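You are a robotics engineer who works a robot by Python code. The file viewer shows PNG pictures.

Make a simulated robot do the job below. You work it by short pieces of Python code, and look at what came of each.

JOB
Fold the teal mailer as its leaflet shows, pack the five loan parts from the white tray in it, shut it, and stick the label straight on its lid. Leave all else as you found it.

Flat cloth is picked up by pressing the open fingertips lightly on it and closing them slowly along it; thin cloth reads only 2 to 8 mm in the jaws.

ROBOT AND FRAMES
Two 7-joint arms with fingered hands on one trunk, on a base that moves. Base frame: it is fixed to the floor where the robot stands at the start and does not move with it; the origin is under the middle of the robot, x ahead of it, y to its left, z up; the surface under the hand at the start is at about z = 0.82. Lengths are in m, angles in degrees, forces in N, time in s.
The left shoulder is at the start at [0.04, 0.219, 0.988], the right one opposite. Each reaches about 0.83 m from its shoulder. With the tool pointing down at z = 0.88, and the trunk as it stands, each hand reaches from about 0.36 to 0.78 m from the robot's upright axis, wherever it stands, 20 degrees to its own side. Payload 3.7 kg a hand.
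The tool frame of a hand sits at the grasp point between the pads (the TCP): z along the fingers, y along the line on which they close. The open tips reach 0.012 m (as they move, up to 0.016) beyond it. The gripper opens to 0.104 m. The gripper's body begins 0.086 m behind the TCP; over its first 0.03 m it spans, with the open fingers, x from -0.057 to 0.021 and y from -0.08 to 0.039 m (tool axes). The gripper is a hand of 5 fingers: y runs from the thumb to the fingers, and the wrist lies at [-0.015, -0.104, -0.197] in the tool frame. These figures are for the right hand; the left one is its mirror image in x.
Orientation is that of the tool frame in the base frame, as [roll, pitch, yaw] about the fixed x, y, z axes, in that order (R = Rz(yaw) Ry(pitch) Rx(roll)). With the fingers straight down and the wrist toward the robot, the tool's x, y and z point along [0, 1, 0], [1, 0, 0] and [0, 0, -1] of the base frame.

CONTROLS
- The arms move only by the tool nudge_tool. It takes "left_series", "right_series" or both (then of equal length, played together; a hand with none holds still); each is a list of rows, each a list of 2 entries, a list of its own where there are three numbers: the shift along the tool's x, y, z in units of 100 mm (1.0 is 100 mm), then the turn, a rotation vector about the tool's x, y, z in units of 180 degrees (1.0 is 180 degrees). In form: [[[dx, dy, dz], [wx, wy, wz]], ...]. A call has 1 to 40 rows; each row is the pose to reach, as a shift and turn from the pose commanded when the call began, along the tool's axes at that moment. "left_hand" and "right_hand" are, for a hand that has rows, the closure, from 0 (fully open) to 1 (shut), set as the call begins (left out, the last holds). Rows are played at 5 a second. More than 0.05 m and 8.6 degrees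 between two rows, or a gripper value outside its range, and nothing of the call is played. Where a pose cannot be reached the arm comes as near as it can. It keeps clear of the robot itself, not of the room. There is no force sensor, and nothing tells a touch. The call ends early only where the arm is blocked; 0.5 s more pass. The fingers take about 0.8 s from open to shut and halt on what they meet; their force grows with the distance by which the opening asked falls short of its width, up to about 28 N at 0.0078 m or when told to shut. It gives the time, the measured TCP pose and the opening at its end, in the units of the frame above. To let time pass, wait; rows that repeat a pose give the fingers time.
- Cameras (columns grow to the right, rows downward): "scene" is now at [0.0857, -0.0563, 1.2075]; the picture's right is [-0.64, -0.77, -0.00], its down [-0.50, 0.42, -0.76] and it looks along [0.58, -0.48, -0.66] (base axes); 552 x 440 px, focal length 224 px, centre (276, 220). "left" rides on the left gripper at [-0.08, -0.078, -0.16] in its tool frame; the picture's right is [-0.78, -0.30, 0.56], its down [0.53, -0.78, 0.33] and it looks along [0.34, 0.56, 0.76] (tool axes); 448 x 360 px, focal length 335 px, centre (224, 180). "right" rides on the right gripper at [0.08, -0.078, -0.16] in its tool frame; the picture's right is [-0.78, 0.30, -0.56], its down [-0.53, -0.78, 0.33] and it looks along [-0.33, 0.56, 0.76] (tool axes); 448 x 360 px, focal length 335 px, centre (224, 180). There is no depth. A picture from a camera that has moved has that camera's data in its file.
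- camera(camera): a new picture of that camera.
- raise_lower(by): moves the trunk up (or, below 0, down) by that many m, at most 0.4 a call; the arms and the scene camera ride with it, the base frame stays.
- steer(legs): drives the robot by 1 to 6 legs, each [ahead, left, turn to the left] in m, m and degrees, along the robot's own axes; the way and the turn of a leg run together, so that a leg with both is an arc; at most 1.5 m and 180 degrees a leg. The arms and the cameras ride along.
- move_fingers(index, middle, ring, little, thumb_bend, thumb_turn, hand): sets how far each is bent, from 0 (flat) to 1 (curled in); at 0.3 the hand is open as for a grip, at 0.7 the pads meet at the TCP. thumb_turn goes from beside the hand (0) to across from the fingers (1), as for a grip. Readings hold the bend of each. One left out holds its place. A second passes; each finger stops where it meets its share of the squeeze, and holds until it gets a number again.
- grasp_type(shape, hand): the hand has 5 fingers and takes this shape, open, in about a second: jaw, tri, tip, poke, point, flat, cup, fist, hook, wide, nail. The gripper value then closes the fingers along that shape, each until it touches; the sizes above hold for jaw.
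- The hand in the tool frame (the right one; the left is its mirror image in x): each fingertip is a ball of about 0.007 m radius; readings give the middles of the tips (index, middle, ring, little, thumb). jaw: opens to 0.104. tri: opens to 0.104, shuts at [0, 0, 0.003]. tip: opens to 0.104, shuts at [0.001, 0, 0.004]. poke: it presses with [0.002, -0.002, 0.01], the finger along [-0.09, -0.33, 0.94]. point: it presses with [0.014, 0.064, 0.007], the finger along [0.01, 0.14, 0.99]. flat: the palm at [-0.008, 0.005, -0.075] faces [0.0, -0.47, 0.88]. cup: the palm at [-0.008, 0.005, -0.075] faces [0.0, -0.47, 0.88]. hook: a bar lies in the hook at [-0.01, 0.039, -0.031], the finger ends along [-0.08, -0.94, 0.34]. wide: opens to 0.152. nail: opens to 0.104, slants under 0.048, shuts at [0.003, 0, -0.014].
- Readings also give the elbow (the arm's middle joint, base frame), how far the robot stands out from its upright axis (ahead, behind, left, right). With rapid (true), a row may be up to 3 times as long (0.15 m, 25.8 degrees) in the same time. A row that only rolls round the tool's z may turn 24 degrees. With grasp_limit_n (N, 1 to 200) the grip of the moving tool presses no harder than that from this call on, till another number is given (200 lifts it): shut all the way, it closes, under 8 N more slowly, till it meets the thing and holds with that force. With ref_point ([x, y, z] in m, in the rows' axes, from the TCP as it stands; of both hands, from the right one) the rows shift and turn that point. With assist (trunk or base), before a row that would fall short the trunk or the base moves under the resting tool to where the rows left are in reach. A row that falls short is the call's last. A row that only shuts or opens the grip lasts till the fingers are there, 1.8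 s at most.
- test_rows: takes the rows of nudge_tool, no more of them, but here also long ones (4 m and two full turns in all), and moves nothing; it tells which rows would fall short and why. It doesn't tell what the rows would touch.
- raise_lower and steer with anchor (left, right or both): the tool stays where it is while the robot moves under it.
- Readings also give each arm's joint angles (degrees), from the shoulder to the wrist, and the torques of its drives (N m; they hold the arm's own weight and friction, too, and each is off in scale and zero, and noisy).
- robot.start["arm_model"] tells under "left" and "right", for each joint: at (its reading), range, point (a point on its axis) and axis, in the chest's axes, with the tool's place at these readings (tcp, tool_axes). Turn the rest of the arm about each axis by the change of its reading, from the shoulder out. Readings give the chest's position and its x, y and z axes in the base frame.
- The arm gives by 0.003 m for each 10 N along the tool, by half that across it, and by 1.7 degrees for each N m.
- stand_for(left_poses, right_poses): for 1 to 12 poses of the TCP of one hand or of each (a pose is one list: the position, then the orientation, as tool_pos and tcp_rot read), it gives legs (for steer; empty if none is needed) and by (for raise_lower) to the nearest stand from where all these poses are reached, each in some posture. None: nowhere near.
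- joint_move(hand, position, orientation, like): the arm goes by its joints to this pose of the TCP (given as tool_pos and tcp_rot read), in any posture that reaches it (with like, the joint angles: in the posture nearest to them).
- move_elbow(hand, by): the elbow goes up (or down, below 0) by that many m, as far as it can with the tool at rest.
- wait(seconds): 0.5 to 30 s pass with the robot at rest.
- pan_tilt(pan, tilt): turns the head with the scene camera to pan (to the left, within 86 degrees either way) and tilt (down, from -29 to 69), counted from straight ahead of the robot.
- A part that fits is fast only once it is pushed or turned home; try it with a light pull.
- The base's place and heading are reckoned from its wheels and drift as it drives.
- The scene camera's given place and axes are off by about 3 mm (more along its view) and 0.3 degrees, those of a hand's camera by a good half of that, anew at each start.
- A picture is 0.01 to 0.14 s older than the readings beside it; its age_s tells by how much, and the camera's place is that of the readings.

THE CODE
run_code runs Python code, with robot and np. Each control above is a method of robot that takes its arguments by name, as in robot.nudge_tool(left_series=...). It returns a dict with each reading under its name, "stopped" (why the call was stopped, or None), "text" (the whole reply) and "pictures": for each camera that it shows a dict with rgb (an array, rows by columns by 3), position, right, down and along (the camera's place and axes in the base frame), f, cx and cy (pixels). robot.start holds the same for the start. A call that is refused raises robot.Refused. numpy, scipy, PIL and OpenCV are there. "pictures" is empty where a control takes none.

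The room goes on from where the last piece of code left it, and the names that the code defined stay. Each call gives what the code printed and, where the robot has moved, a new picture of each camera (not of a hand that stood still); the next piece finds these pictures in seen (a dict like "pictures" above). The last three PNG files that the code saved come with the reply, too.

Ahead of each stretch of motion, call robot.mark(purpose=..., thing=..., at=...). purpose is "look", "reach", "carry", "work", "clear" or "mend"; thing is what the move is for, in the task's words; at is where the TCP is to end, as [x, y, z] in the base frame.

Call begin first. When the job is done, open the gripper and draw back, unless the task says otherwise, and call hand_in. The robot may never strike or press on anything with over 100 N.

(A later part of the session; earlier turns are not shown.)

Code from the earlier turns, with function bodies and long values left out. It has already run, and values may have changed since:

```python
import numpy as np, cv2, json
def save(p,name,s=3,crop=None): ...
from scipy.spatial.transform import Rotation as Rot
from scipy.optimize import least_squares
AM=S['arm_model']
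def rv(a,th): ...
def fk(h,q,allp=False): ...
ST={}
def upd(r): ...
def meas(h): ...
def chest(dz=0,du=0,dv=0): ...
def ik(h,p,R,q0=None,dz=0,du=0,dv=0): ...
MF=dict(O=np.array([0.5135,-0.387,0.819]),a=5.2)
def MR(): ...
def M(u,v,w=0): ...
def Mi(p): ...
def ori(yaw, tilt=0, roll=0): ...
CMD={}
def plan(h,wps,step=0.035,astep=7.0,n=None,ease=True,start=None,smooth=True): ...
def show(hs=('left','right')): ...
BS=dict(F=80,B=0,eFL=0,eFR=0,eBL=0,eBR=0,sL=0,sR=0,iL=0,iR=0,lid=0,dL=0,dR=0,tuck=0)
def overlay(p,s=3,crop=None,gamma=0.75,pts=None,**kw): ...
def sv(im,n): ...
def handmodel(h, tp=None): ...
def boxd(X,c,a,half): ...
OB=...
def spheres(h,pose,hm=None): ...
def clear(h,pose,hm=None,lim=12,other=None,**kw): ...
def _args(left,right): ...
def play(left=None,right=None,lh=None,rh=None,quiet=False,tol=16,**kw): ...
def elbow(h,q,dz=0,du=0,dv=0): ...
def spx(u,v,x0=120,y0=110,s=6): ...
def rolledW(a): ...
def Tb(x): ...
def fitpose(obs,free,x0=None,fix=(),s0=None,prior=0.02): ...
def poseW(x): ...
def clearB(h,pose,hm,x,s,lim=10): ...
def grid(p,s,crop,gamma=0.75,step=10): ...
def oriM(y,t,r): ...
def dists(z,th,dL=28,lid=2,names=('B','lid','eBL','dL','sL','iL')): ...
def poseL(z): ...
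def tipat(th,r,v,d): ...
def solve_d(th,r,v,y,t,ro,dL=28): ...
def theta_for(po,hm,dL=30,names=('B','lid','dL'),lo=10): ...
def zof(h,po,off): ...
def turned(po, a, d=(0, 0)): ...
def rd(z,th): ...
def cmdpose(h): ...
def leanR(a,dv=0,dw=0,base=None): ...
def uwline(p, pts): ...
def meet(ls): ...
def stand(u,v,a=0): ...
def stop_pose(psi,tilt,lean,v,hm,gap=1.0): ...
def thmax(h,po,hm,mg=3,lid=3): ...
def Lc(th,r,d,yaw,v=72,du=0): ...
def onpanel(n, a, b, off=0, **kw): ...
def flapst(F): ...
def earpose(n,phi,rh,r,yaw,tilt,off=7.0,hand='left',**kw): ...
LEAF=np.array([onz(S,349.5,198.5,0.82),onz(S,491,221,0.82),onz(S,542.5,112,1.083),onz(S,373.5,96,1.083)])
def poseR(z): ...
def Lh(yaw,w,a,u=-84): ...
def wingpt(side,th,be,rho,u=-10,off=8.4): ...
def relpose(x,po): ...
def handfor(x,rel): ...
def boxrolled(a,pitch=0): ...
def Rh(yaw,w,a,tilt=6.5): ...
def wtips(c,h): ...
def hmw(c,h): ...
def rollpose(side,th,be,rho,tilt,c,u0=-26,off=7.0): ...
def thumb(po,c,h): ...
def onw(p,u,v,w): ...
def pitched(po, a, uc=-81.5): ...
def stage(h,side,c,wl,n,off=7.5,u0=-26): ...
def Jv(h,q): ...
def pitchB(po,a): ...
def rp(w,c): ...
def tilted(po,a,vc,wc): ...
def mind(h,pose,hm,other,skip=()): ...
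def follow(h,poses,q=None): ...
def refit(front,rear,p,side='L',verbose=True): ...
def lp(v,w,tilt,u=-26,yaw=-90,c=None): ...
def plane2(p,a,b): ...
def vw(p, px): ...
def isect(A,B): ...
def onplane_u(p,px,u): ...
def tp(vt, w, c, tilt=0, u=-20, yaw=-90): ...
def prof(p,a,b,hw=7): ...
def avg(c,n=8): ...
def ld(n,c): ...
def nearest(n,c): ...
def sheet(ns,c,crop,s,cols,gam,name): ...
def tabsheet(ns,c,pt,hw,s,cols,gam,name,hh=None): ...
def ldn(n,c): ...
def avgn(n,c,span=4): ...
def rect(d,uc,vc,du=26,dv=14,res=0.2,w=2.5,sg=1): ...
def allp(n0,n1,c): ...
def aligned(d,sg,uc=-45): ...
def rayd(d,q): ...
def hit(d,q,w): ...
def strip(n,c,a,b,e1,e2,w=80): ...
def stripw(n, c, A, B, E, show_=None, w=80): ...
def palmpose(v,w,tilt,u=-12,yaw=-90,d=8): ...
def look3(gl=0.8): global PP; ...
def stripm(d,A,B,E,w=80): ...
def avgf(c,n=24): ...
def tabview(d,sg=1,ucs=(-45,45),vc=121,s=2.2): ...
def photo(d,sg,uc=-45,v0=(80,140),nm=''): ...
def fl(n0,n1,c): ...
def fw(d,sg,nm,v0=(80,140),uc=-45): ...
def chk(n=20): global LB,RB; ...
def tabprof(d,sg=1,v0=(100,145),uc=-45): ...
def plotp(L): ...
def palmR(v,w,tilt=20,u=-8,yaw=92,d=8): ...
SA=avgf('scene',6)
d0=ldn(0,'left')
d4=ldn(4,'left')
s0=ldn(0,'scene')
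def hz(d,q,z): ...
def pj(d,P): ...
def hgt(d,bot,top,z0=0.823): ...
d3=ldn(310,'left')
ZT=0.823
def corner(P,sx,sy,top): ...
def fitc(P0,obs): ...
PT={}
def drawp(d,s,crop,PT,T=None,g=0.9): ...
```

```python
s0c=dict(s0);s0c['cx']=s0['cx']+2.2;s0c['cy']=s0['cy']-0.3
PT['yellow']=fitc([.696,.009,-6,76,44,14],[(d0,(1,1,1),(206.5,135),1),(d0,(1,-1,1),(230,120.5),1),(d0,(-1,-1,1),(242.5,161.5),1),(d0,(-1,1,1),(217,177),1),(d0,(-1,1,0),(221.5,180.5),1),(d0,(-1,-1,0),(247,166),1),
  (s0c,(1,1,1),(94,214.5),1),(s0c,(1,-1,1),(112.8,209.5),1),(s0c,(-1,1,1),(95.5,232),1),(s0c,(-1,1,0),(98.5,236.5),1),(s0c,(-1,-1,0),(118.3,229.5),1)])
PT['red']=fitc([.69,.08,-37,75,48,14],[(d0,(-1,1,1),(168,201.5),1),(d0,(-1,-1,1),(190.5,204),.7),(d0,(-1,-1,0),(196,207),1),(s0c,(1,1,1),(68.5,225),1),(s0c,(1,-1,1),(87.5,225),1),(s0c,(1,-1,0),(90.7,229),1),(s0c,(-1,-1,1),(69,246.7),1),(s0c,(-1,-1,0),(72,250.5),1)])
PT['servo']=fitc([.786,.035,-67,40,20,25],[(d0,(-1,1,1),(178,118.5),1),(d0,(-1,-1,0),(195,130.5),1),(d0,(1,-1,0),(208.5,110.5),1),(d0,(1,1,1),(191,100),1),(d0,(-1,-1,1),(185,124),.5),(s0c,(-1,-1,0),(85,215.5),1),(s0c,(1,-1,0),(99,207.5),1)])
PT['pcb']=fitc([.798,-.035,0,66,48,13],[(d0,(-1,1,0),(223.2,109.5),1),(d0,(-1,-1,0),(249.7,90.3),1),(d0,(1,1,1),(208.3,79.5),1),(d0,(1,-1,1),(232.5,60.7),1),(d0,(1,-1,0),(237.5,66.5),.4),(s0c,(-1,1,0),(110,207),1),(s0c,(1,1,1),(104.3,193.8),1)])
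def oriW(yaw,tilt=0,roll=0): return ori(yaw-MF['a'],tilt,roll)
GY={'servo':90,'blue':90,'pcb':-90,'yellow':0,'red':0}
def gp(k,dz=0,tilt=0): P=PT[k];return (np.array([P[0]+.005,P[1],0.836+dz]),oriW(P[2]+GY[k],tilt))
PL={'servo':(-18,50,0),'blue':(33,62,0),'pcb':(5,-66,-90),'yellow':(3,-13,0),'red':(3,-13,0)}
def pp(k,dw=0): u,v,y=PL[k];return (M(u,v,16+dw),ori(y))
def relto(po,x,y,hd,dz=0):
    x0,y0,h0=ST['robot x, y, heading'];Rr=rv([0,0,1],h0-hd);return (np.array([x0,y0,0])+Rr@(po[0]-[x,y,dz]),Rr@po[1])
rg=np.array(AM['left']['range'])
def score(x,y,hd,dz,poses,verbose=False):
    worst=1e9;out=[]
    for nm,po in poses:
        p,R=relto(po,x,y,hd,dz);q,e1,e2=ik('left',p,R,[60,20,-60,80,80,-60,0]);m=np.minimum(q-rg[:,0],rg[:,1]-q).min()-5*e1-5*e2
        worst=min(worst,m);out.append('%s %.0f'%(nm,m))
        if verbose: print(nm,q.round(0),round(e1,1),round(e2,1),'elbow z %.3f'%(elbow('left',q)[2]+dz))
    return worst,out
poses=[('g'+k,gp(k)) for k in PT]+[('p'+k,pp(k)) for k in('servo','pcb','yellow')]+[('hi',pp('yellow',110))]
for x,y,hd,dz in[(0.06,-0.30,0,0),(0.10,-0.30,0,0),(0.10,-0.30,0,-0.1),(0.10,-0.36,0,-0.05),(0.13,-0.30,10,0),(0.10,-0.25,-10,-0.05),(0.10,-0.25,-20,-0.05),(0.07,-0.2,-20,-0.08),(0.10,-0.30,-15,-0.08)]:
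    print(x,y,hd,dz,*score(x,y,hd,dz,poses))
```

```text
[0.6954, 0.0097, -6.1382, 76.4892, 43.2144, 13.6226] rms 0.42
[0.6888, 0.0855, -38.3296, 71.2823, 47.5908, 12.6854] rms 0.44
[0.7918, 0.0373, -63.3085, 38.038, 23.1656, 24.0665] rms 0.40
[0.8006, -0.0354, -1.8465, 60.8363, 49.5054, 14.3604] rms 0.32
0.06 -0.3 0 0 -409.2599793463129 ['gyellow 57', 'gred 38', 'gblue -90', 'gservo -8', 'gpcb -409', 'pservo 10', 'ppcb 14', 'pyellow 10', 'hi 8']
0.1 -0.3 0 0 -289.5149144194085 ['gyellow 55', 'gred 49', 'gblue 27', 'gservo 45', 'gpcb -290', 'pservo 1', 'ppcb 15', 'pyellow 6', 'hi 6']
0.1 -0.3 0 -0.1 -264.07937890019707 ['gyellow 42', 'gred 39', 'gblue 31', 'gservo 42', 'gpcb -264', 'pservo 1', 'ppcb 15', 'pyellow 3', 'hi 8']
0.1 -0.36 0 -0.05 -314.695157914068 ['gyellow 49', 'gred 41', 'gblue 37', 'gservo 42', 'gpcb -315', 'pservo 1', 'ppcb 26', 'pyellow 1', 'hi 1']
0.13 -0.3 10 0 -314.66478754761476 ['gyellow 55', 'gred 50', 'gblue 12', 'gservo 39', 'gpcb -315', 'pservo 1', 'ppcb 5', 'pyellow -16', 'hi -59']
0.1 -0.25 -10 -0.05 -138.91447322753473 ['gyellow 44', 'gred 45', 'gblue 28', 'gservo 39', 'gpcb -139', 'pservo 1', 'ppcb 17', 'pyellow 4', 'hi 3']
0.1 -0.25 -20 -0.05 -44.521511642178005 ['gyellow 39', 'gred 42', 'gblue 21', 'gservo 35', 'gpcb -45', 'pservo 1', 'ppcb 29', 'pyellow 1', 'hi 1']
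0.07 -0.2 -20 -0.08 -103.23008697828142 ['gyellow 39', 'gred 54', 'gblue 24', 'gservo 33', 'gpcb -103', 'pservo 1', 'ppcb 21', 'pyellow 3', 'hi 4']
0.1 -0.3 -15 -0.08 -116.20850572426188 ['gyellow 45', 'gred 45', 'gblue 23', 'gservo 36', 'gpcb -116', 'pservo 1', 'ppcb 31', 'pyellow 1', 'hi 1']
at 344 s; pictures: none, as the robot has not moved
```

```python
Sc=dict(SA);Sc['cx']=SA['cx']+2.2
print('left foot',hz(Sc,(152,316),0).round(2),'left rear foot?',hz(Sc,(138,303),0).round(2),'right foot',hz(Sc,(397,376),0).round(2),'base front',hz(Sc,(277,359),0.25).round(2),'edge',[hz(Sc,q,0.82).round(3) for q in[(70,258),(300,305),(500,345),(141,127),(10,235)]])
poses=[('g'+k,gp(k)) for k in PT]+[('p'+k,pp(k)) for k in('servo','blue','pcb','yellow')]+[('hi',pp('yellow',110))]
import itertools
res=[]
for x,y,hd,dz in itertools.product((0.07,0.11),(-0.30,-0.23,-0.16),(-20,-32,-44),(0,-0.08)):
    w,o=score(x,y,hd,dz,poses);res.append((round(w),x,y,hd,dz,o))
for r_ in sorted(res,reverse=True)[:14]: print(*r_)
```

```text
left foot [0.37 0.3  0.  ] left rear foot? [0.42 0.42 0.  ] right foot [ 0.27 -1.04  0.  ] base front [ 0.22 -0.45  0.25] edge [array([0.292, 0.123, 0.82 ]), array([ 0.257, -0.498,  0.82 ]), array([ 0.235, -0.919,  0.82 ]), array([0.978, 0.313, 0.82 ]), array([0.335, 0.352, 0.82 ])]
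1 0.11 -0.16 -20 -0.08 ['gyellow 33', 'gred 43', 'gblue 16', 'gservo 25', 'gpcb 22', 'pservo 1', 'pblue 2', 'ppcb 13', 'pyellow 2', 'hi 1']
1 0.11 -0.16 -32 0 ['gyellow 28', 'gred 40', 'gblue 17', 'gservo 33', 'gpcb 31', 'pservo 1', 'pblue 1', 'ppcb 27', 'pyellow 5', 'hi 1']
1 0.11 -0.16 -32 -0.08 ['gyellow 20', 'gred 17', 'gblue 10', 'gservo 24', 'gpcb 24', 'pservo 1', 'pblue 1', 'ppcb 28', 'pyellow 1', 'hi 1']
1 0.11 -0.16 -44 0 ['gyellow 22', 'gred 28', 'gblue 17', 'gservo 43', 'gpcb 33', 'pservo 1', 'pblue 1', 'ppcb 42', 'pyellow 1', 'hi 1']
1 0.11 -0.16 -44 -0.08 ['gyellow 10', 'gred 12', 'gblue 8', 'gservo 12', 'gpcb 29', 'pservo 1', 'pblue 1', 'ppcb 42', 'pyellow 1', 'hi 1']
1 0.11 -0.23 -20 -0.08 ['gyellow 34', 'gred 35', 'gblue 16', 'gservo 30', 'gpcb 1', 'pservo 1', 'pblue 1', 'ppcb 25', 'pyellow 1', 'hi 1']
1 0.11 -0.23 -32 0 ['gyellow 30', 'gred 41', 'gblue 19', 'gservo 41', 'gpcb 28', 'pservo 1', 'pblue 1', 'ppcb 39', 'pyellow 1', 'hi 1']
1 0.11 -0.23 -32 -0.08 ['gyellow 19', 'gred 14', 'gblue 13', 'gservo 28', 'gpcb 19', 'pservo 1', 'pblue 1', 'ppcb 38', 'pyellow 1', 'hi 1']
1 0.11 -0.23 -44 0 ['gyellow 26', 'gred 24', 'gblue 21', 'gservo 45', 'gpcb 33', 'pservo 1', 'pblue 1', 'ppcb 36', 'pyellow 1', 'hi 1']
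1 0.11 -0.23 -44 -0.08 ['gyellow 23', 'gred 18', 'gblue 15', 'gservo 14', 'gpcb 22', 'pservo 1', 'pblue 1', 'ppcb 33', 'pyellow 1', 'hi 1']
1 0.11 -0.3 -32 0 ['gyellow 36', 'gred 35', 'gblue 24', 'gservo 37', 'gpcb 16', 'pservo 1', 'pblue 1', 'ppcb 33', 'pyellow 1', 'hi 1']
1 0.11 -0.3 -32 -0.08 ['gyellow 16', 'gred 12', 'gblue 18', 'gservo 24', 'gpcb 16', 'pservo 1', 'pblue 1', 'ppcb 29', 'pyellow 1', 'hi 1']
1 0.11 -0.3 -44 0 ['gyellow 23', 'gred 21', 'gblue 35', 'gservo 40', 'gpcb 30', 'pservo 1', 'pblue 1', 'ppcb 22', 'pyellow 1', 'hi 1']
1 0.11 -0.3 -44 -0.08 ['gyellow 17', 'gred 16', 'gblue 10', 'gservo 18', 'gpcb 19', 'pservo 1', 'pblue 1', 'ppcb 19', 'pyellow 1', 'hi 1']
at 344 s; pictures: none, as the robot has not moved
```

```python
def ikm(h,p,R,q0):
    c,A=chest(0,0,0);pl=A.T@(p-c);Rl=A.T@R;rg=np.array(AM[h]['range']);mid=rg.mean(1);hw=(rg[:,1]-rg[:,0])/2
    def f(q):
        a,B=fk(h,q);return np.r_[(a-pl)*1000,Rot.from_matrix(B@Rl.T).as_rotvec()*200,0.5*np.exp(-(hw-np.abs(q-mid))/12)]
    s=least_squares(f,np.clip(q0,rg[:,0]+.2,rg[:,1]-.2),bounds=(rg[:,0],rg[:,1]),max_nfev=120);e=f(s.x)
    m=hw-np.abs(s.x-mid);return s.x,np.linalg.norm(e[:6]),m.min(),m.argmin()+1
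def sc2(x,y,hd,dz,poses):
    o=[]
    for nm,po in poses:
        p,R=relto(po,x,y,hd,dz);q,e,m,j=ikm('left',p,R,np.array([60,20,-60,80,80,-60,0.]));o.append('%s %.0f(j%d)%s z%.2f'%(nm,m,j,' ERR%.0f'%e if e>1 else '',elbow('left',q)[2]+dz))
    return ' | '.join(o)
poses=[('gblue',gp('blue')),('gpcb',gp('pcb')),('gservo',gp('servo'))]+[('p%d'%y,(M(0,20,16),ori(y))) for y in(0,-45,-90)]+[('h%d'%y,(M(0,20,120),ori(y))) for y in(0,-90)]
for st in[(0.10,-0.20,-32,0),(0.10,-0.20,-32,0.06),(0.10,-0.12,-32,0),(0.08,-0.15,-40,0),(0.11,-0.28,-32,0),(0.11,-0.16,-20,0)]: print(st,sc2(*st,poses))
```

```text
(0.1, -0.2, -32, 0) gblue 20(j6) z1.02 | gpcb 31(j6) z1.06 | gservo 35(j6) z1.02 | p0 22(j2) z1.16 | p-45 31(j4) z1.06 | p-90 36(j4) z0.99 | h0 23(j2) z1.26 | h-90 33(j4) z1.08
(0.1, -0.2, -32, 0.06) gblue 27(j6) z1.06 | gpcb 19(j4) z1.10 | gservo 44(j6) z1.07 | p0 22(j2) z1.16 | p-45 34(j6) z1.03 | p-90 42(j4) z1.01 | h0 22(j2) z1.26 | h-90 34(j4) z1.09
(0.1, -0.12, -32, 0) gblue 19(j6) z1.03 | gpcb 33(j6) z1.04 | gservo 31(j6) z1.02 | p0 13(j2) z1.11 | p-45 30(j2) z1.04 | p-90 36(j2) z1.01 | h0 13(j2) z1.21 | h-90 38(j2) z1.10
(0.08, -0.15, -40, 0) gblue 21(j6) z1.04 | gpcb 30(j6) z1.04 | gservo 37(j6) z1.05 | p0 26(j6) z1.16 | p-45 34(j6) z1.05 | p-90 42(j4) z1.00 | h0 26(j2) z1.25 | h-90 38(j4) z1.07
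(0.11, -0.28, -32, 0) gblue 25(j6) z1.04 | gpcb 25(j4) z1.07 | gservo 47(j6) z1.06 | p0 23(j6) z1.17 | p-45 15(j4) z1.08 | p-90 21(j4) z1.00 | h0 21(j4) z1.29 | h-90 17(j4) z1.09
(0.11, -0.16, -20, 0) gblue 26(j6) z1.05 | gpcb 6(j4) ERR2 z1.08 | gservo 33(j6) z1.02 | p0 7(j2) z1.08 | p-45 23(j2) z1.04 | p-90 29(j2) z1.05 | h0 7(j2) z1.19 | h-90 30(j2) z1.13
at 344 s; pictures: none, as the robot has not moved
```

```python
STD=(0.07,-0.15,-42)
poses=[('g'+k,gp(k)) for k in PT]+[('pservo',(M(-20,-57,16),ori(0))),('pblue',(M(35,-41,16),ori(0))),('ppcb',(M(15,4,16),ori(-90))),('pred',(M(3,54,16),ori(0))),('hi',(M(-30,150,120),ori(-10)))]
print(sc2(*STD,0,poses))
VIEW=(np.array([0.62,0.0,1.0]),oriW(10))
Lend=relto(VIEW,*STD)
x0,y0,h0=ST['robot x, y, heading']
def relp(a,l,z,yaw,tilt=0): return (np.array([x0,y0,z])+rv([0,0,1],h0)@[a,l,0],oriW(h0+yaw,tilt))
Rend=relp(0.33,-0.30,1.0,50,10)
Lp=plan('left',[(M(-26,102,75),ori(-90,16)),(M(-50,118,135),ori(-80,10)),(M(-150,260,175),ori(-20,0)),Lend],step=0.04,astep=8)
Rp=plan('right',[palmR(-117.5,100),(M(-22,-105,75),ori(90,18)),(M(-50,-130,135),ori(82,14)),Rend],n=len(Lp))
hmL=handmodel('left');hmR=handmodel('right')
for i,(a,b) in enumerate(zip(Lp,Rp)):
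    s1,s2=clear('left',a,hmL,lim=10),clear('right',b,hmR,lim=10)
    if s1 or s2: print(i,s1,'|',s2)
print(len(Lp),robot.test_rows(**_args(Lp,Rp))['text'][:500])
print(Lend[0],Rend[0])
```

```text
gyellow 31(j4) z1.20 | gred 37(j2) z1.19 | gblue 19(j6) z1.02 | gservo 38(j6) z1.05 | gpcb 30(j6) z1.05 | pservo 18(j2) z1.12 | pblue 24(j2) z1.13 | ppcb 47(j4) z1.00 | pred 26(j6) z1.17 | hi 11(j4) z1.28
0  | idx-base 9, mid-base 7, idx-eFR 10, palm-eFR 2, palm-eBR 2, lit-eBR 5, idx-sR 9, palm-sR -5, ring-sR 9, lit-sR 3, idx-iR 2, palm-iR -6, mid-iR 6, ring-iR 3, lit-iR -1, mid-table 10
1  | palm-sR 7, palm-iR 6, lit-iR 8
24 every row is in reach
left fingertips at the last pose, as now bent (base frame): [[0.262, 0.063, 0.996], [0.247, 0.073, 0.996], [0.234, 0.082, 0.999], [0.221, 0.089, 1.016], [0.276, -0.077, 1.049]]
right fingertips at the last pose, as now bent (base frame): [[0.362, -0.697, 1.01], [0.377, -0.705, 1.008], [0.391, -0.715, 1.012], [0.399, -0.731, 1.031], [0.218, -0.756, 1.038]]
[0.22826117 0.02104623 1.        ] [ 0.33261074 -0.75173424  1.        ]
at 344 s; pictures: scene
```

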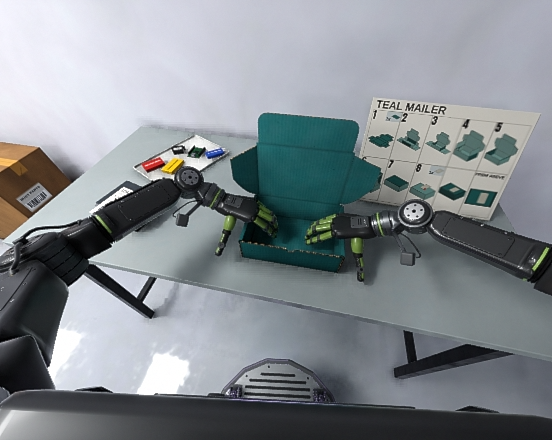

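```python
robot.mark(purpose='clear',thing='the folded mailer',at=Lend[0].round(3).tolist())
r=play(left=Lp,right=Rp)
S=avgf('scene',4);sv(grid({'rgb':S['rgb'].astype(np.uint8)},6,(215,100,395,290),0.7),'a.png')
def legto(x,y,hd):
    x0,y0,h0=ST['robot x, y, heading'];d=(rv([0,0,1],-h0)@[x-x0,y-y0,0]);a=hd-h0;t=np.radians(a)
    k=1 if abs(t)<1e-6 else (t/2)/np.sin(t/2);v=rv([0,0,1],-a/2)@d*k;return [round(v[0],4),round(v[1],4),round(a,2)]
print(legto(*STD))
```

```text
left M [-234.3  479.5  179.7] err [ 1.5  1.7 -0.3] aerr 0.1 gap 0.1365 q [79.9, 106.0, -67.9, 133.5, 64.2, -89.8, 78.2] tq [1.23, 2.44, 6.62, -0.14, -0.83, 0.29, -0.19]
right M [-100.6 -291.5  179.4] err [-0.5 -1.4 -0.6] aerr 0.3 gap 0.1428 q [91.2, 103.3, -82.5, 130.7, 115.3, -53.5, -27.9] tq [2.42, -1.02, 5.95, -0.95, 0.24, 1.04, 0.08]
[np.float64(-0.012), np.float64(0.3627), -48.1]
at 349 s; pictures: scene, right, left, a.png
```

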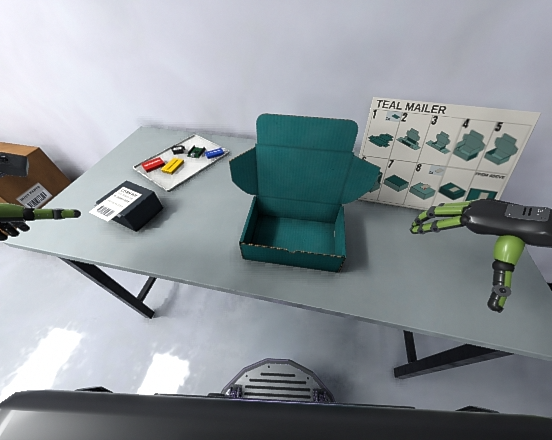

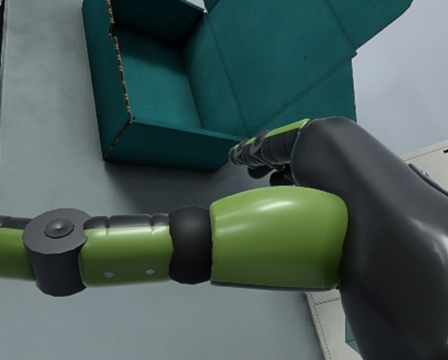

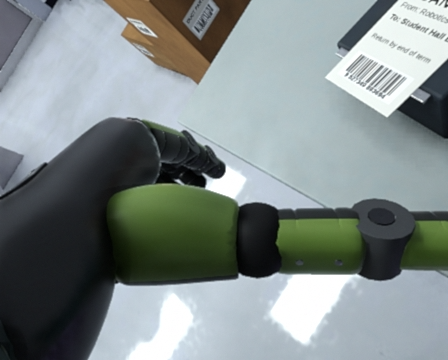

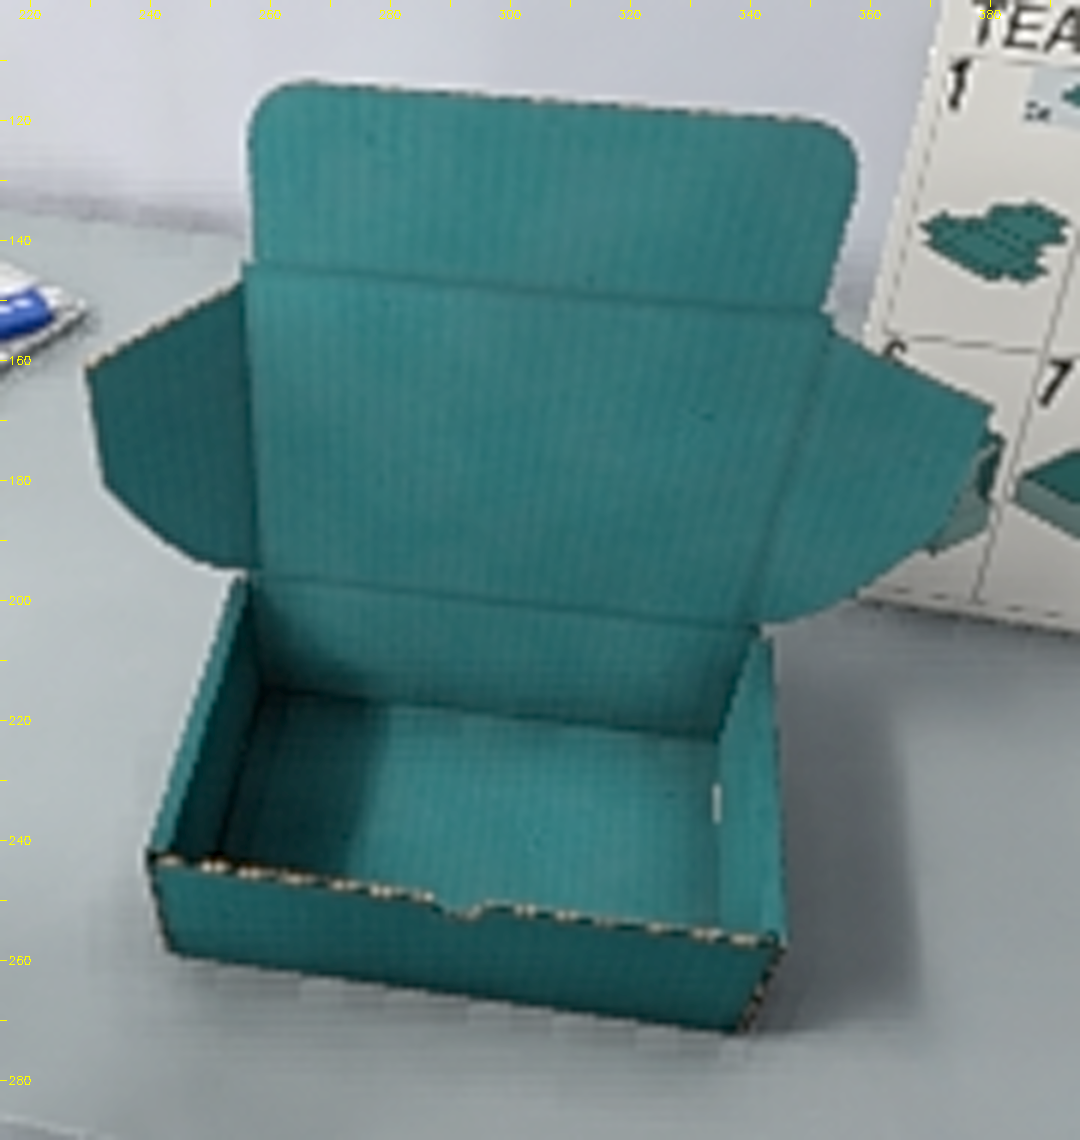

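```python
robot.mark(purpose='reach',thing='the loan parts in the white tray',at=VIEW[0].round(3).tolist())
r=upd(robot.steer(legs=[[float(x) for x in legto(*STD)]]));print(r['stopped'],ST['robot x, y, heading'])
for h in('left','right'): CMD[h]=cmdpose(h)
upd(robot.pan_tilt(pan=26,tilt=50))
upd(robot.grasp_type(shape='tri',hand='left'));print(ST['left_bend'],ST['left_fingertips'],ST['left_finger_gap']);show()
```

```text
None [0.0701, -0.1489, -40.1]
[0.3, 0.3, 0.93, 0.93, 0.35, 0.96] [[-0.0088, 0.0589, 0.0031], [0.0088, 0.0591, 0.0045], [0.0246, -0.0071, -0.0527], [0.0359, -0.0101, -0.0565], [-0.0031, -0.0603, 0.001]] 0.0978
left M [150.3 492.  180.1] err [-0.4  0.4  0.2] aerr 0.2 gap 0.0978 q [79.9, 105.9, -67.8, 133.5, 64.3, -89.9, 78.2] tq [1.72, 2.81, 6.92, -0.03, -0.74, 0.14, -0.18]
right M [-312.8 -136.4  179.7] err [ 0.   1.1 -0.1] aerr 0.4 gap 0.1428 q [91.1, 103.4, -82.6, 130.6, 115.3, -53.5, -28.0] tq [3.06, -0.6, 6.2, -0.84, 0.32, 0.94, 0.05]
at 354 s; pictures: scene, right, left
```

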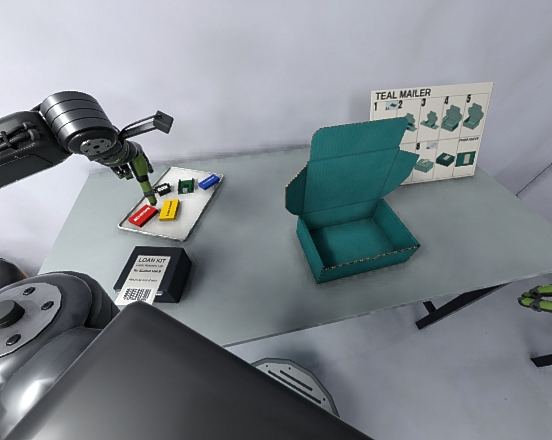

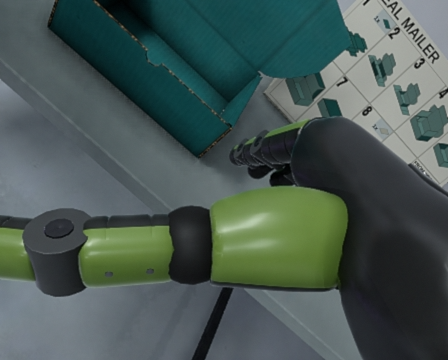

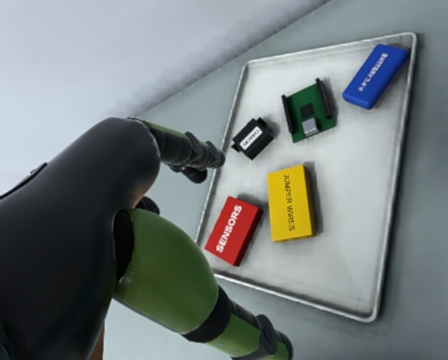

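```python
LV=avgf('left',8);SV=avgf('scene',6);RV=avgf('right',6)
u8=lambda d:{**d,'rgb':d['rgb'].astype(np.uint8)}
sv(drawp(LV,7,(195,95,345,275),PT),'a.png');sv(drawp(LV,8,(270,20,430,150),PT),'b.png')
SVc=u8(SV);SVc['cx']=SV['cx']+2.2;SVc['cy']=SV['cy']-0.3
sv(overlay(SVc,7,(275,110,430,295)),'c.png')
```

```text
at 358 s; pictures: a.png, b.png, c.png
```

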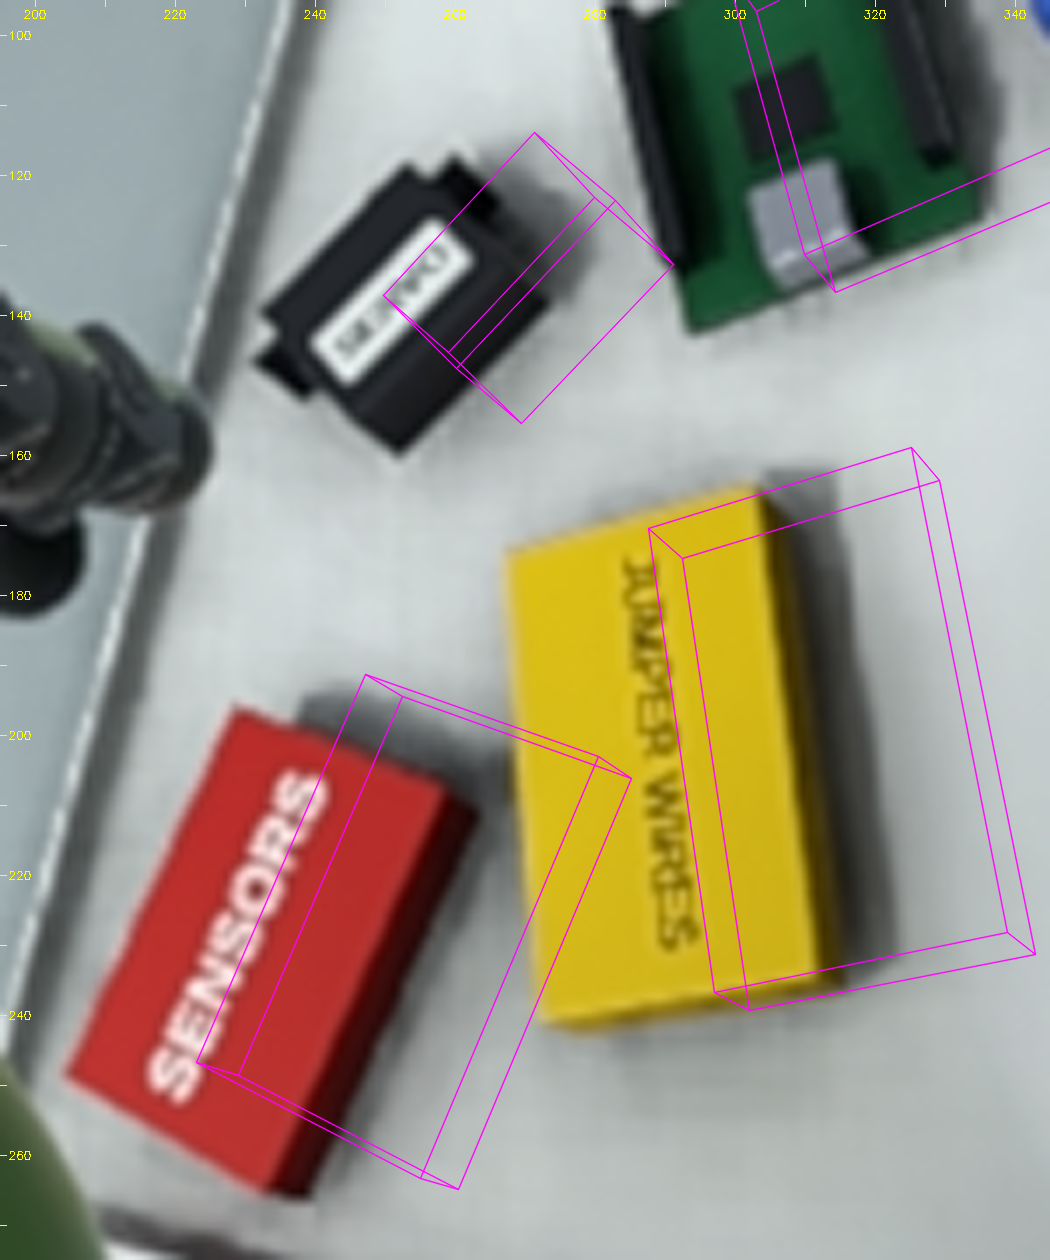

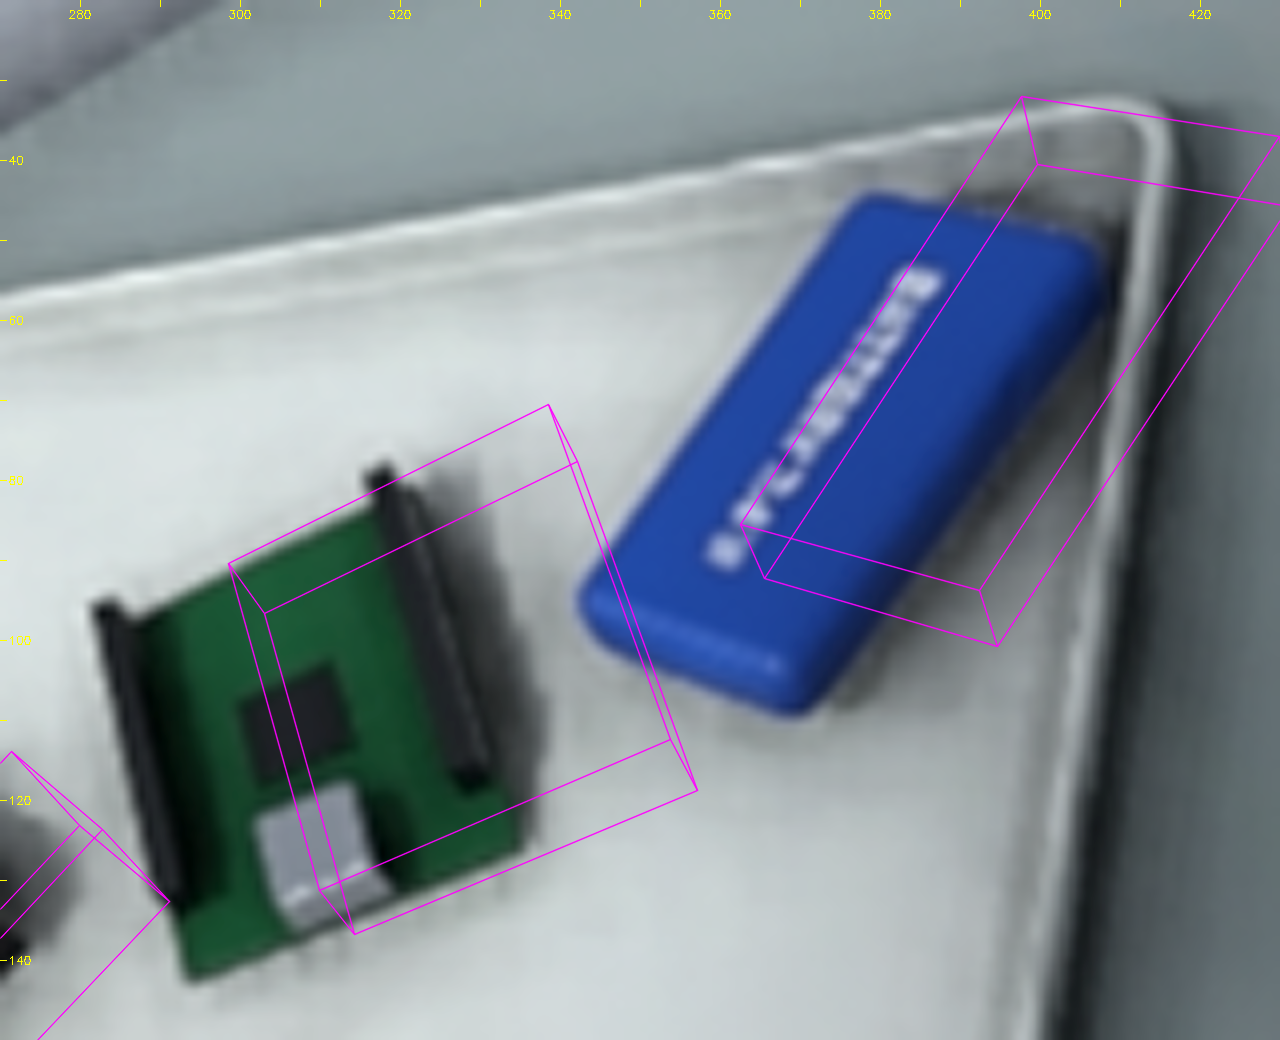

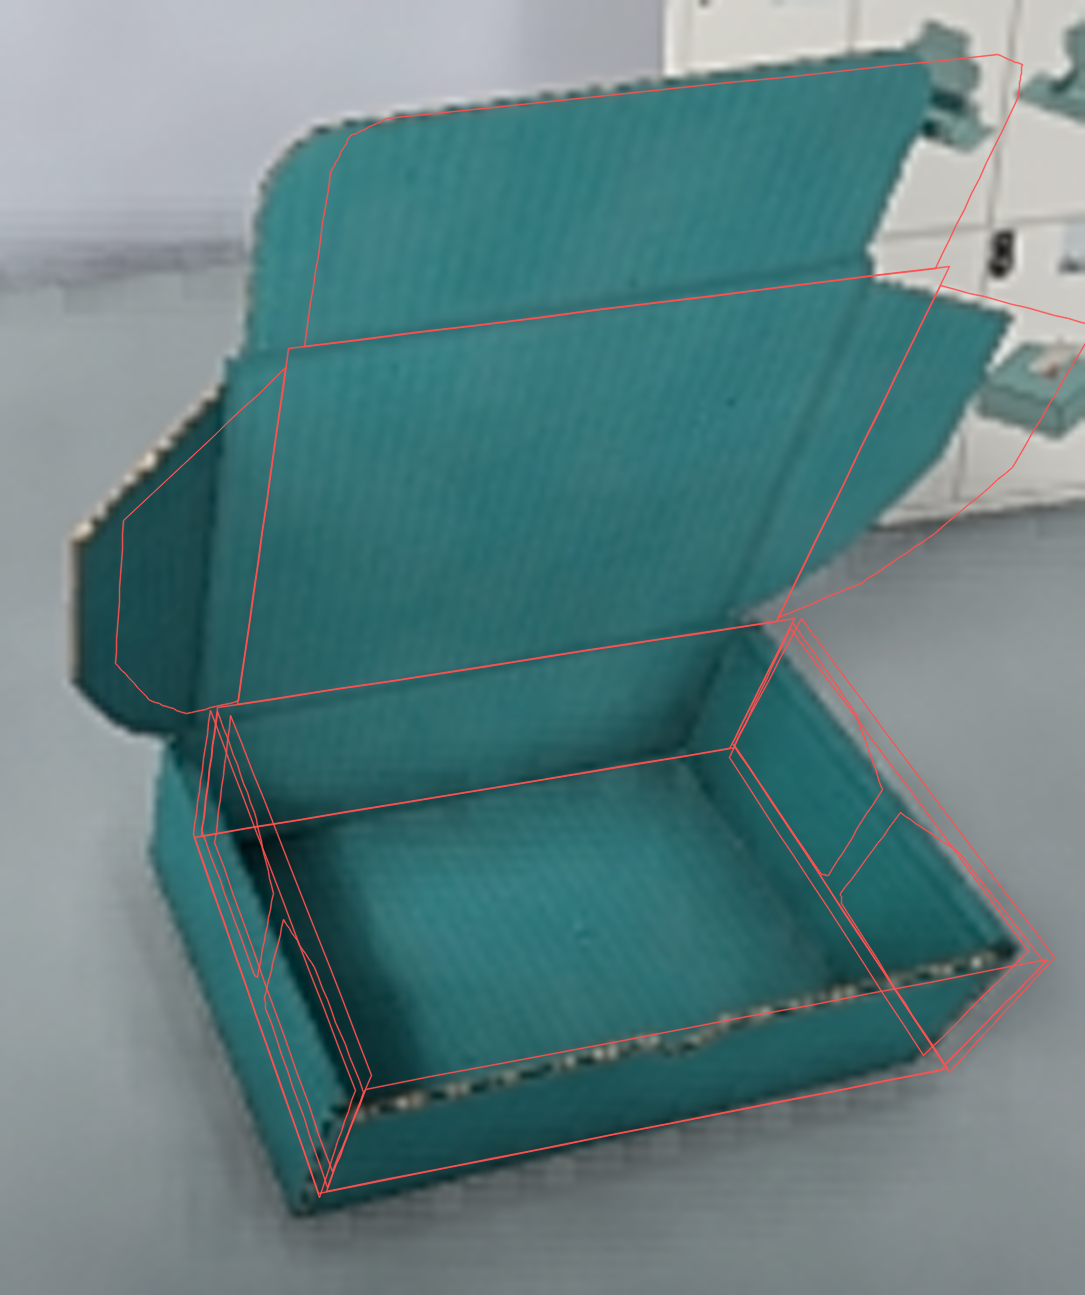

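```python
OBS={'yellow':[(d0,(1,1,1),(206.5,135),1),(d0,(1,-1,1),(230,120.5),1),(d0,(-1,-1,1),(242.5,161.5),1),(d0,(-1,1,1),(217,177),1),(d0,(-1,1,0),(221.5,180.5),1),(d0,(-1,-1,0),(247,166),1),
 (LV,(1,1,1),(267,174),2),(LV,(1,-1,1),(303,163.7),2),(LV,(-1,-1,1),(312.3,234.5),2),(LV,(-1,1,1),(272.3,240.5),2),(LV,(-1,1,0),(277.7,243.3),1),(LV,(-1,-1,0),(316.7,237),1)],
'red':[(d0,(-1,1,1),(168,201.5),1),(d0,(-1,-1,1),(190.5,204),.7),(d0,(-1,-1,0),(196,207),1),(s0c,(1,1,1),(68.5,225),.5),(s0c,(1,-1,1),(87.5,225),.5),
 (LV,(1,1,1),(229,195.5),2),(LV,(1,-1,1),(259,207.3),2),(LV,(1,-1,0),(264,211),1),(LV,(-1,1,1),(204,248.7),2),(LV,(-1,-1,1),(233,265.5),2),(LV,(-1,-1,0),(239.5,267),1)],
'blue':[(d0,(-1,1,1),(248.3,66.5),1),(d0,(-1,-1,1),(266.5,67.5),1),(d0,(-1,-1,0),(270.5,73),1),(d0,(1,1,1),(265.8,27.5),1),(d0,(1,-1,1),(284,27.3),1),
 (LV,(-1,1,1),(341,94.5),2),(LV,(1,1,1),(377,43),2),(LV,(1,-1,1),(408.5,50),1.5),(LV,(-1,-1,0),(370.5,110.7),2),(LV,(-1,1,0),(343.5,101),1)],
'servo':[(d0,(-1,1,1),(178,118.5),1),(d0,(-1,-1,0),(195,130.5),1),(d0,(1,-1,0),(208.5,110.5),1),(d0,(1,1,1),(191,100),1),
 (LV,(-1,1,1),(231.5,140),2),(LV,(1,1,1),(253.3,117.5),2),(LV,(-1,-1,0),(252,161),2),(LV,(1,-1,0),(274,138.3),2),(LV,(-1,-1,1),(243.5,151.5),1),(LV,(1,-1,1),(265.5,129),.7)],
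'pcb':[(d0,(-1,1,0),(223.2,109.5),1),(d0,(-1,-1,0),(249.7,90.3),1),(d0,(1,1,1),(208.3,79.5),1),(d0,(1,-1,1),(232.5,60.7),1),
 (LV,(-1,1,0),(293.5,143.3),2),(LV,(-1,-1,0),(336,126.7),2),(LV,(1,1,1),(281,95.5),2),(LV,(1,-1,1),(319,77.3),2)]}
keys=list(PT);PT0={k:PT[k].copy() for k in PT};CT=np.array([0.75,0,0])
def unT(P,T): return rv([0,0,1],-T[2])@(P-CT-[T[0],T[1],0])+CT
def f(X):
    T=X[:3];e=[]
    for i,k in enumerate(keys):
        P=X[3+6*i:9+6*i]
        for d,c,q,wt in OBS[k]:
            C=corner(P,*c);e.append((pj(d,C if d is LV else unT(C,T))-q)*wt)
    return np.concatenate(e)
s=least_squares(f,np.r_[0,0.02,1.5,np.concatenate([PT0[k]+[0,0.02,1.5,0,0,0] for k in keys])],x_scale=np.r_[.001,.001,1,np.tile([.001,.001,1,1,1,1],5)])
DR=s.x[:3];print('drift',DR.round(4),'rms',np.sqrt(np.mean(s.fun**2)).round(2))
for i,k in enumerate(keys): PT[k]=s.x[3+6*i:9+6*i];print(k,PT[k].round(4).tolist())
RIM=[hz(LV,q,0.833) for q in[(413,60),(398.5,150),(377,318)]];RIMF=[hz(LV,q,0.833) for q in[(271,57.3),(405,33)]];RIML=[hz(LV,q,0.833) for q in[(235,97),(197,240)]]
print(np.round(RIM,4),np.round(RIMF,4),np.round(RIML,4))
sv(drawp(LV,4,(190,20,430,280),PT),'a.png')
def fitbox(obs):
    def f(X): return np.concatenate([pj(d,np.array([X[0],X[1],0.82])+rv([0,0,1],X[2])@np.array(p)/1000)-q for d,p,q in obs])
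    s=least_squares(f,[MF['O'][0],MF['O'][1],MF['a']],x_scale=[.001,.001,1]);print(s.x.round(4),s.fun.round(1));return s.x
Xs=fitbox([(SVc,(-83,125.4,0.5),(317.7,283.7)),(SVc,(83,125.4,0.5),(296.3,231.8)),(SVc,(-83,-125.4,0.5),(405.5,261)),(SVc,(-83,-125.4,80),(420.7,245.3)),(SVc,(-83,125.4,80),(321.5,269))])
sv(overlay(u8(RV),3,(0,0,400,200),0.5),'b.png')
```

```text
drift [ 0.0031  0.0243 -1.5682] rms 0.56
yellow [0.7001, 0.036, -7.9393, 79.3409, 44.4052, 12.7485]
red [0.6931, 0.1117, -39.459, 71.2975, 47.0488, 13.6725]
blue [0.806, -0.0913, -52.7141, 68.2184, 34.9467, 12.7353]
servo [0.7981, 0.0615, -65.1653, 39.0578, 28.4413, 23.0177]
pcb [0.8067, -0.0116, -2.7902, 67.8279, 50.9046, 9.2818]
[[ 0.8002 -0.1292  0.833 ]
 [ 0.7116 -0.0827  0.833 ]
 [ 0.5724 -0.0147  0.833 ]] [[ 0.9102  0.0105  0.833 ]
 [ 0.8371 -0.1351  0.833 ]] [[0.8789 0.0748 0.833 ]
 [0.696  0.1648 0.833 ]]
[ 0.4457 -0.4518  0.6678] [-0.7  0.4  0.3  0.2  0.4  0.4 -0.2 -0.6  0.3 -0.3]
at 358 s; pictures: a.png, b.png
```

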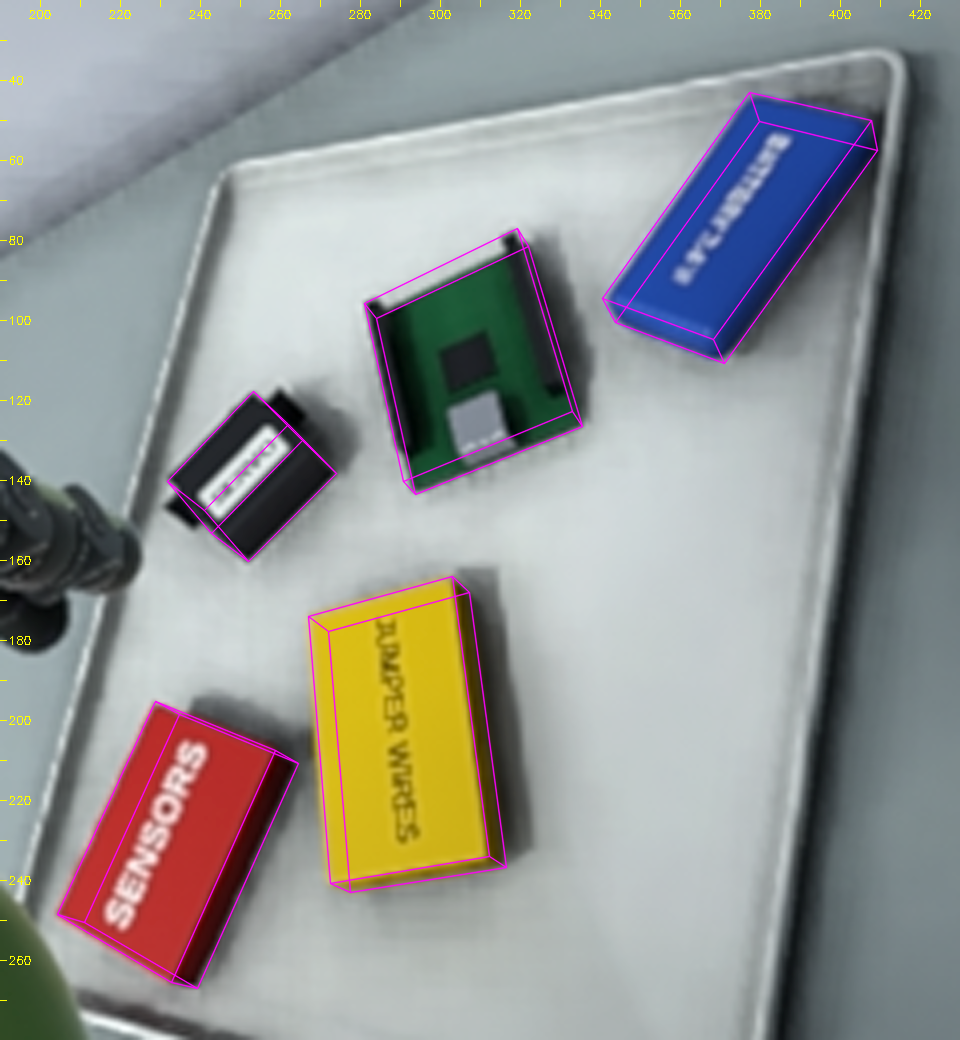

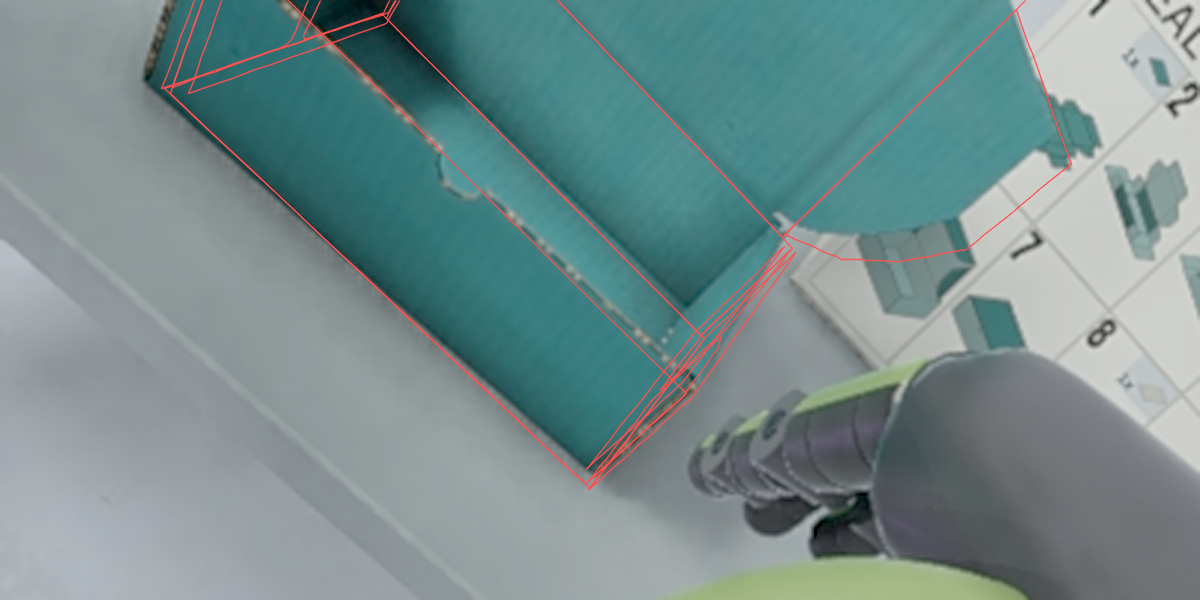

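```python
Xr=fitbox([(RV,(-83,125.4,0.5),(48.3,26.3)),(RV,(-83,-125.4,0.5),(198.3,158)),(RV,(-83,-125.4,80),(232,126.5)),(RV,(81,-114,80),(258.5,71.5))])
MF['O']=np.array([Xs[0]*.5+Xr[0]*.5,Xs[1]*.5+Xr[1]*.5,0.82]);MF['a']=(Xs[2]+Xr[2])/2;print(MF)
OB['disp']=(np.array([0.466,0.054,0.855]),-19.5,OB['disp'][2]);OB['label']=(OB['label'][0]+[0.004,0.034,0],-19.5,OB['label'][2])
OB.pop('parts',None);OB.pop('tray',None);LEAF=LEAF+np.array([0.002,0.014,0]);BS.update(F=89.5,B=89.5,lid=1)
def tri(g):
    y=g/2000+0.007;return np.array([[-0.0088,y,0.004],[0.0088,y,0.005],[0.0246,-0.0071,-0.0527],[0.0359,-0.0101,-0.0565],[-0.002,-y-0.001,0.002]])
def cg(g): return float(np.clip(1-g/104,0,1))
def partclear(po,g,skip=()):
    n,X,r_=spheres('left',po,handmodel('left',tri(g)));n=np.array(n);o=[]
    for k,P in PT.items():
        if k in skip: continue
        dd=boxd(X,np.array([P[0],P[1],ZT+P[5]/2000]),P[2],np.array([P[3]+(16 if k=='servo' else 0),P[4],P[5]])/2000)*1000-r_;i=dd.argmin()
        if dd[i]<10: o.append('%s-%s %.1f'%(n[i],k,dd[i]))
    for nm,(a,b) in(('rimR',(RIM[0],RIM[2])),('rimF',RIMF),('rimL',RIML)):
        e=(b-a)/np.linalg.norm(b-a);D=X-a;D=D-np.outer(D@e,e);D[:,2]=np.maximum(D[:,2],0);dd=np.linalg.norm(D,axis=1)*1000-r_-1.5;i=dd.argmin()
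        if dd[i]<10: o.append('%s-%s %.1f'%(n[i],nm,dd[i]))
    return o
def gpose(k,along=0,across=0,z=0.8358,tilt=0):
    P=PT[k];c=np.array([P[0],P[1],z])+rv([0,0,1],P[2])@[along/1000,across/1000,0];return (c,oriW(P[2]+GY[k],tilt))
def up(po,dz): return (po[0]+[0,0,dz/1000],po[1])
def checkpath(path,g,lim=8):
    hm=handmodel('left',tri(g))
    for i,po in enumerate(path):
        s_=clear('left',po,hm,lim=lim);s_=', '.join(x for x in s_.split(', ') if x and '-base' not in x and '-table' not in x and '-e' not in x and '-sL' not in x and '-sR' not in x)
        if s_: print(i,Mi(po[0]).round(0),s_)
G=gpose('servo',z=0.839);print('servo',partclear(G,46))
print('pcb',partclear(gpose('pcb',along=8),63,('servo',)),'blue',[(a,partclear(gpose('blue',along=a),45,('pcb','servo'))) for a in(-12,-16,-20)])
print('red',partclear(gpose('red'),86,('servo','pcb','blue')),'yellow',partclear(gpose('yellow'),93,('servo','pcb','blue')))
for k,u,v,y,g in[('servo',-20,-57,0,36),('servo',-24,-57,0,36),('pcb',8,4,-90,60),('blue',35,-41,0,44),('red',5,53,0,82),('yellow',5,53,0,88)]:
    print(k,u,v);checkpath([(M(u,v,16+dw),ori(y)) for dw in(0,30,60)],g,10)
```

```text
[ 0.4497 -0.4577  0.6314] [ 1.   0.7 -0.7 -0.3 -0.1  0.  -1.5  0.2]
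{'O': array([ 0.44771142, -0.45475661,  0.82      ]), 'a': np.float64(0.6496003491033782)}
servo ['th-servo 9.0', 'mid-rimL 8.4']
pcb ['idx-blue -0.6', 'th-pcb 6.3'] blue [(-12, ['th-blue 5.2', 'th-rimR 2.2']), (-16, ['th-blue 5.2', 'th-rimR 3.8']), (-20, ['th-blue 5.2', 'th-rimR 5.4'])]
red ['idx-red 7.4'] yellow ['idx-yellow 5.5']
servo -20 -57
0 [-20. -57.  16.] th-F 8
1 [-20. -57.  46.] th-F 8
servo -24 -57
0 [-24. -57.  16.] th-F 4
1 [-24. -57.  46.] th-F 4
pcb 8 4
0 [ 8.  4. 16.] wrist-lid 7, wrist-dL 1
1 [ 8.  4. 46.] wrist-lid 7, wrist-tuck 6, wrist-dL 4
2 [ 8.  4. 76.] wrist-tuck 6
blue 35 -41
0 [ 35. -41.  16.] idx-B -3, palm-B 8, mid-B -9, ring-B 8, idx-lid 2, palm-lid -1, mid-lid -2, ring-lid 6
1 [ 35. -41.  46.] idx-B -2, mid-B -9, idx-lid -2, palm-lid -2, mid-lid -9, ring-lid 5
2 [ 35. -41.  76.] idx-B 5, mid-B 0, idx-lid -3, palm-lid -2, mid-lid -9, ring-lid 5
red 5 53
yellow 5 53
at 358 s; pictures: none, as the robot has not moved
```

```python
import inspect
SV=avgf('scene',10);LV=avgf('left',10)
save(SV['rgb'].astype(np.uint8),'s.png',2)
sv(drawp(LV,2,(0,0,448,360),PT),'l.png')
print(ST.keys());print(CMD['left'],meas('left'))
```

```text
dict_keys(['stopped', 'clock', 'left_tool_pos', 'left_tcp_rot', 'left_finger_gap', 'left_shape', 'left_bend', 'left_fingertips', 'left_joint angles', 'left_joint torques', 'left_elbow', 'right_tool_pos', 'right_tcp_rot', 'right_finger_gap', 'right_shape', 'right_bend', 'right_fingertips', 'right_joint angles', 'right_joint torques', 'right_elbow', 'trunk travel left (down, up)', 'robot x, y, heading', 'stands out', 'chest position', 'chest axes', 'head pan, tilt', "left joints allow a turn about the tool's z of", "right joints allow a turn about the tool's z of", 'left hand out of reach, approached as far as the arm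 can', 'stopped in row 5 (left hand)', 'stopped in row 13 (right hand)', 'taken'])
(array([0.6149903 , 0.01906084, 0.99988903]), array([[-0.19983921,  0.97982867, -0.00026706],
       [ 0.97982867,  0.19983912, -0.00030878],
       [-0.00024919, -0.00032338, -0.99999992]])) (array([0.6146, 0.0195, 1.0001]), array([[-0.20278699,  0.97922281,  0.00035393],
       [ 0.97922132,  0.2027873 , -0.00170907],
       [-0.00174533,  0.        , -0.99999848]]))
at 362 s; pictures: s.png, l.png
```

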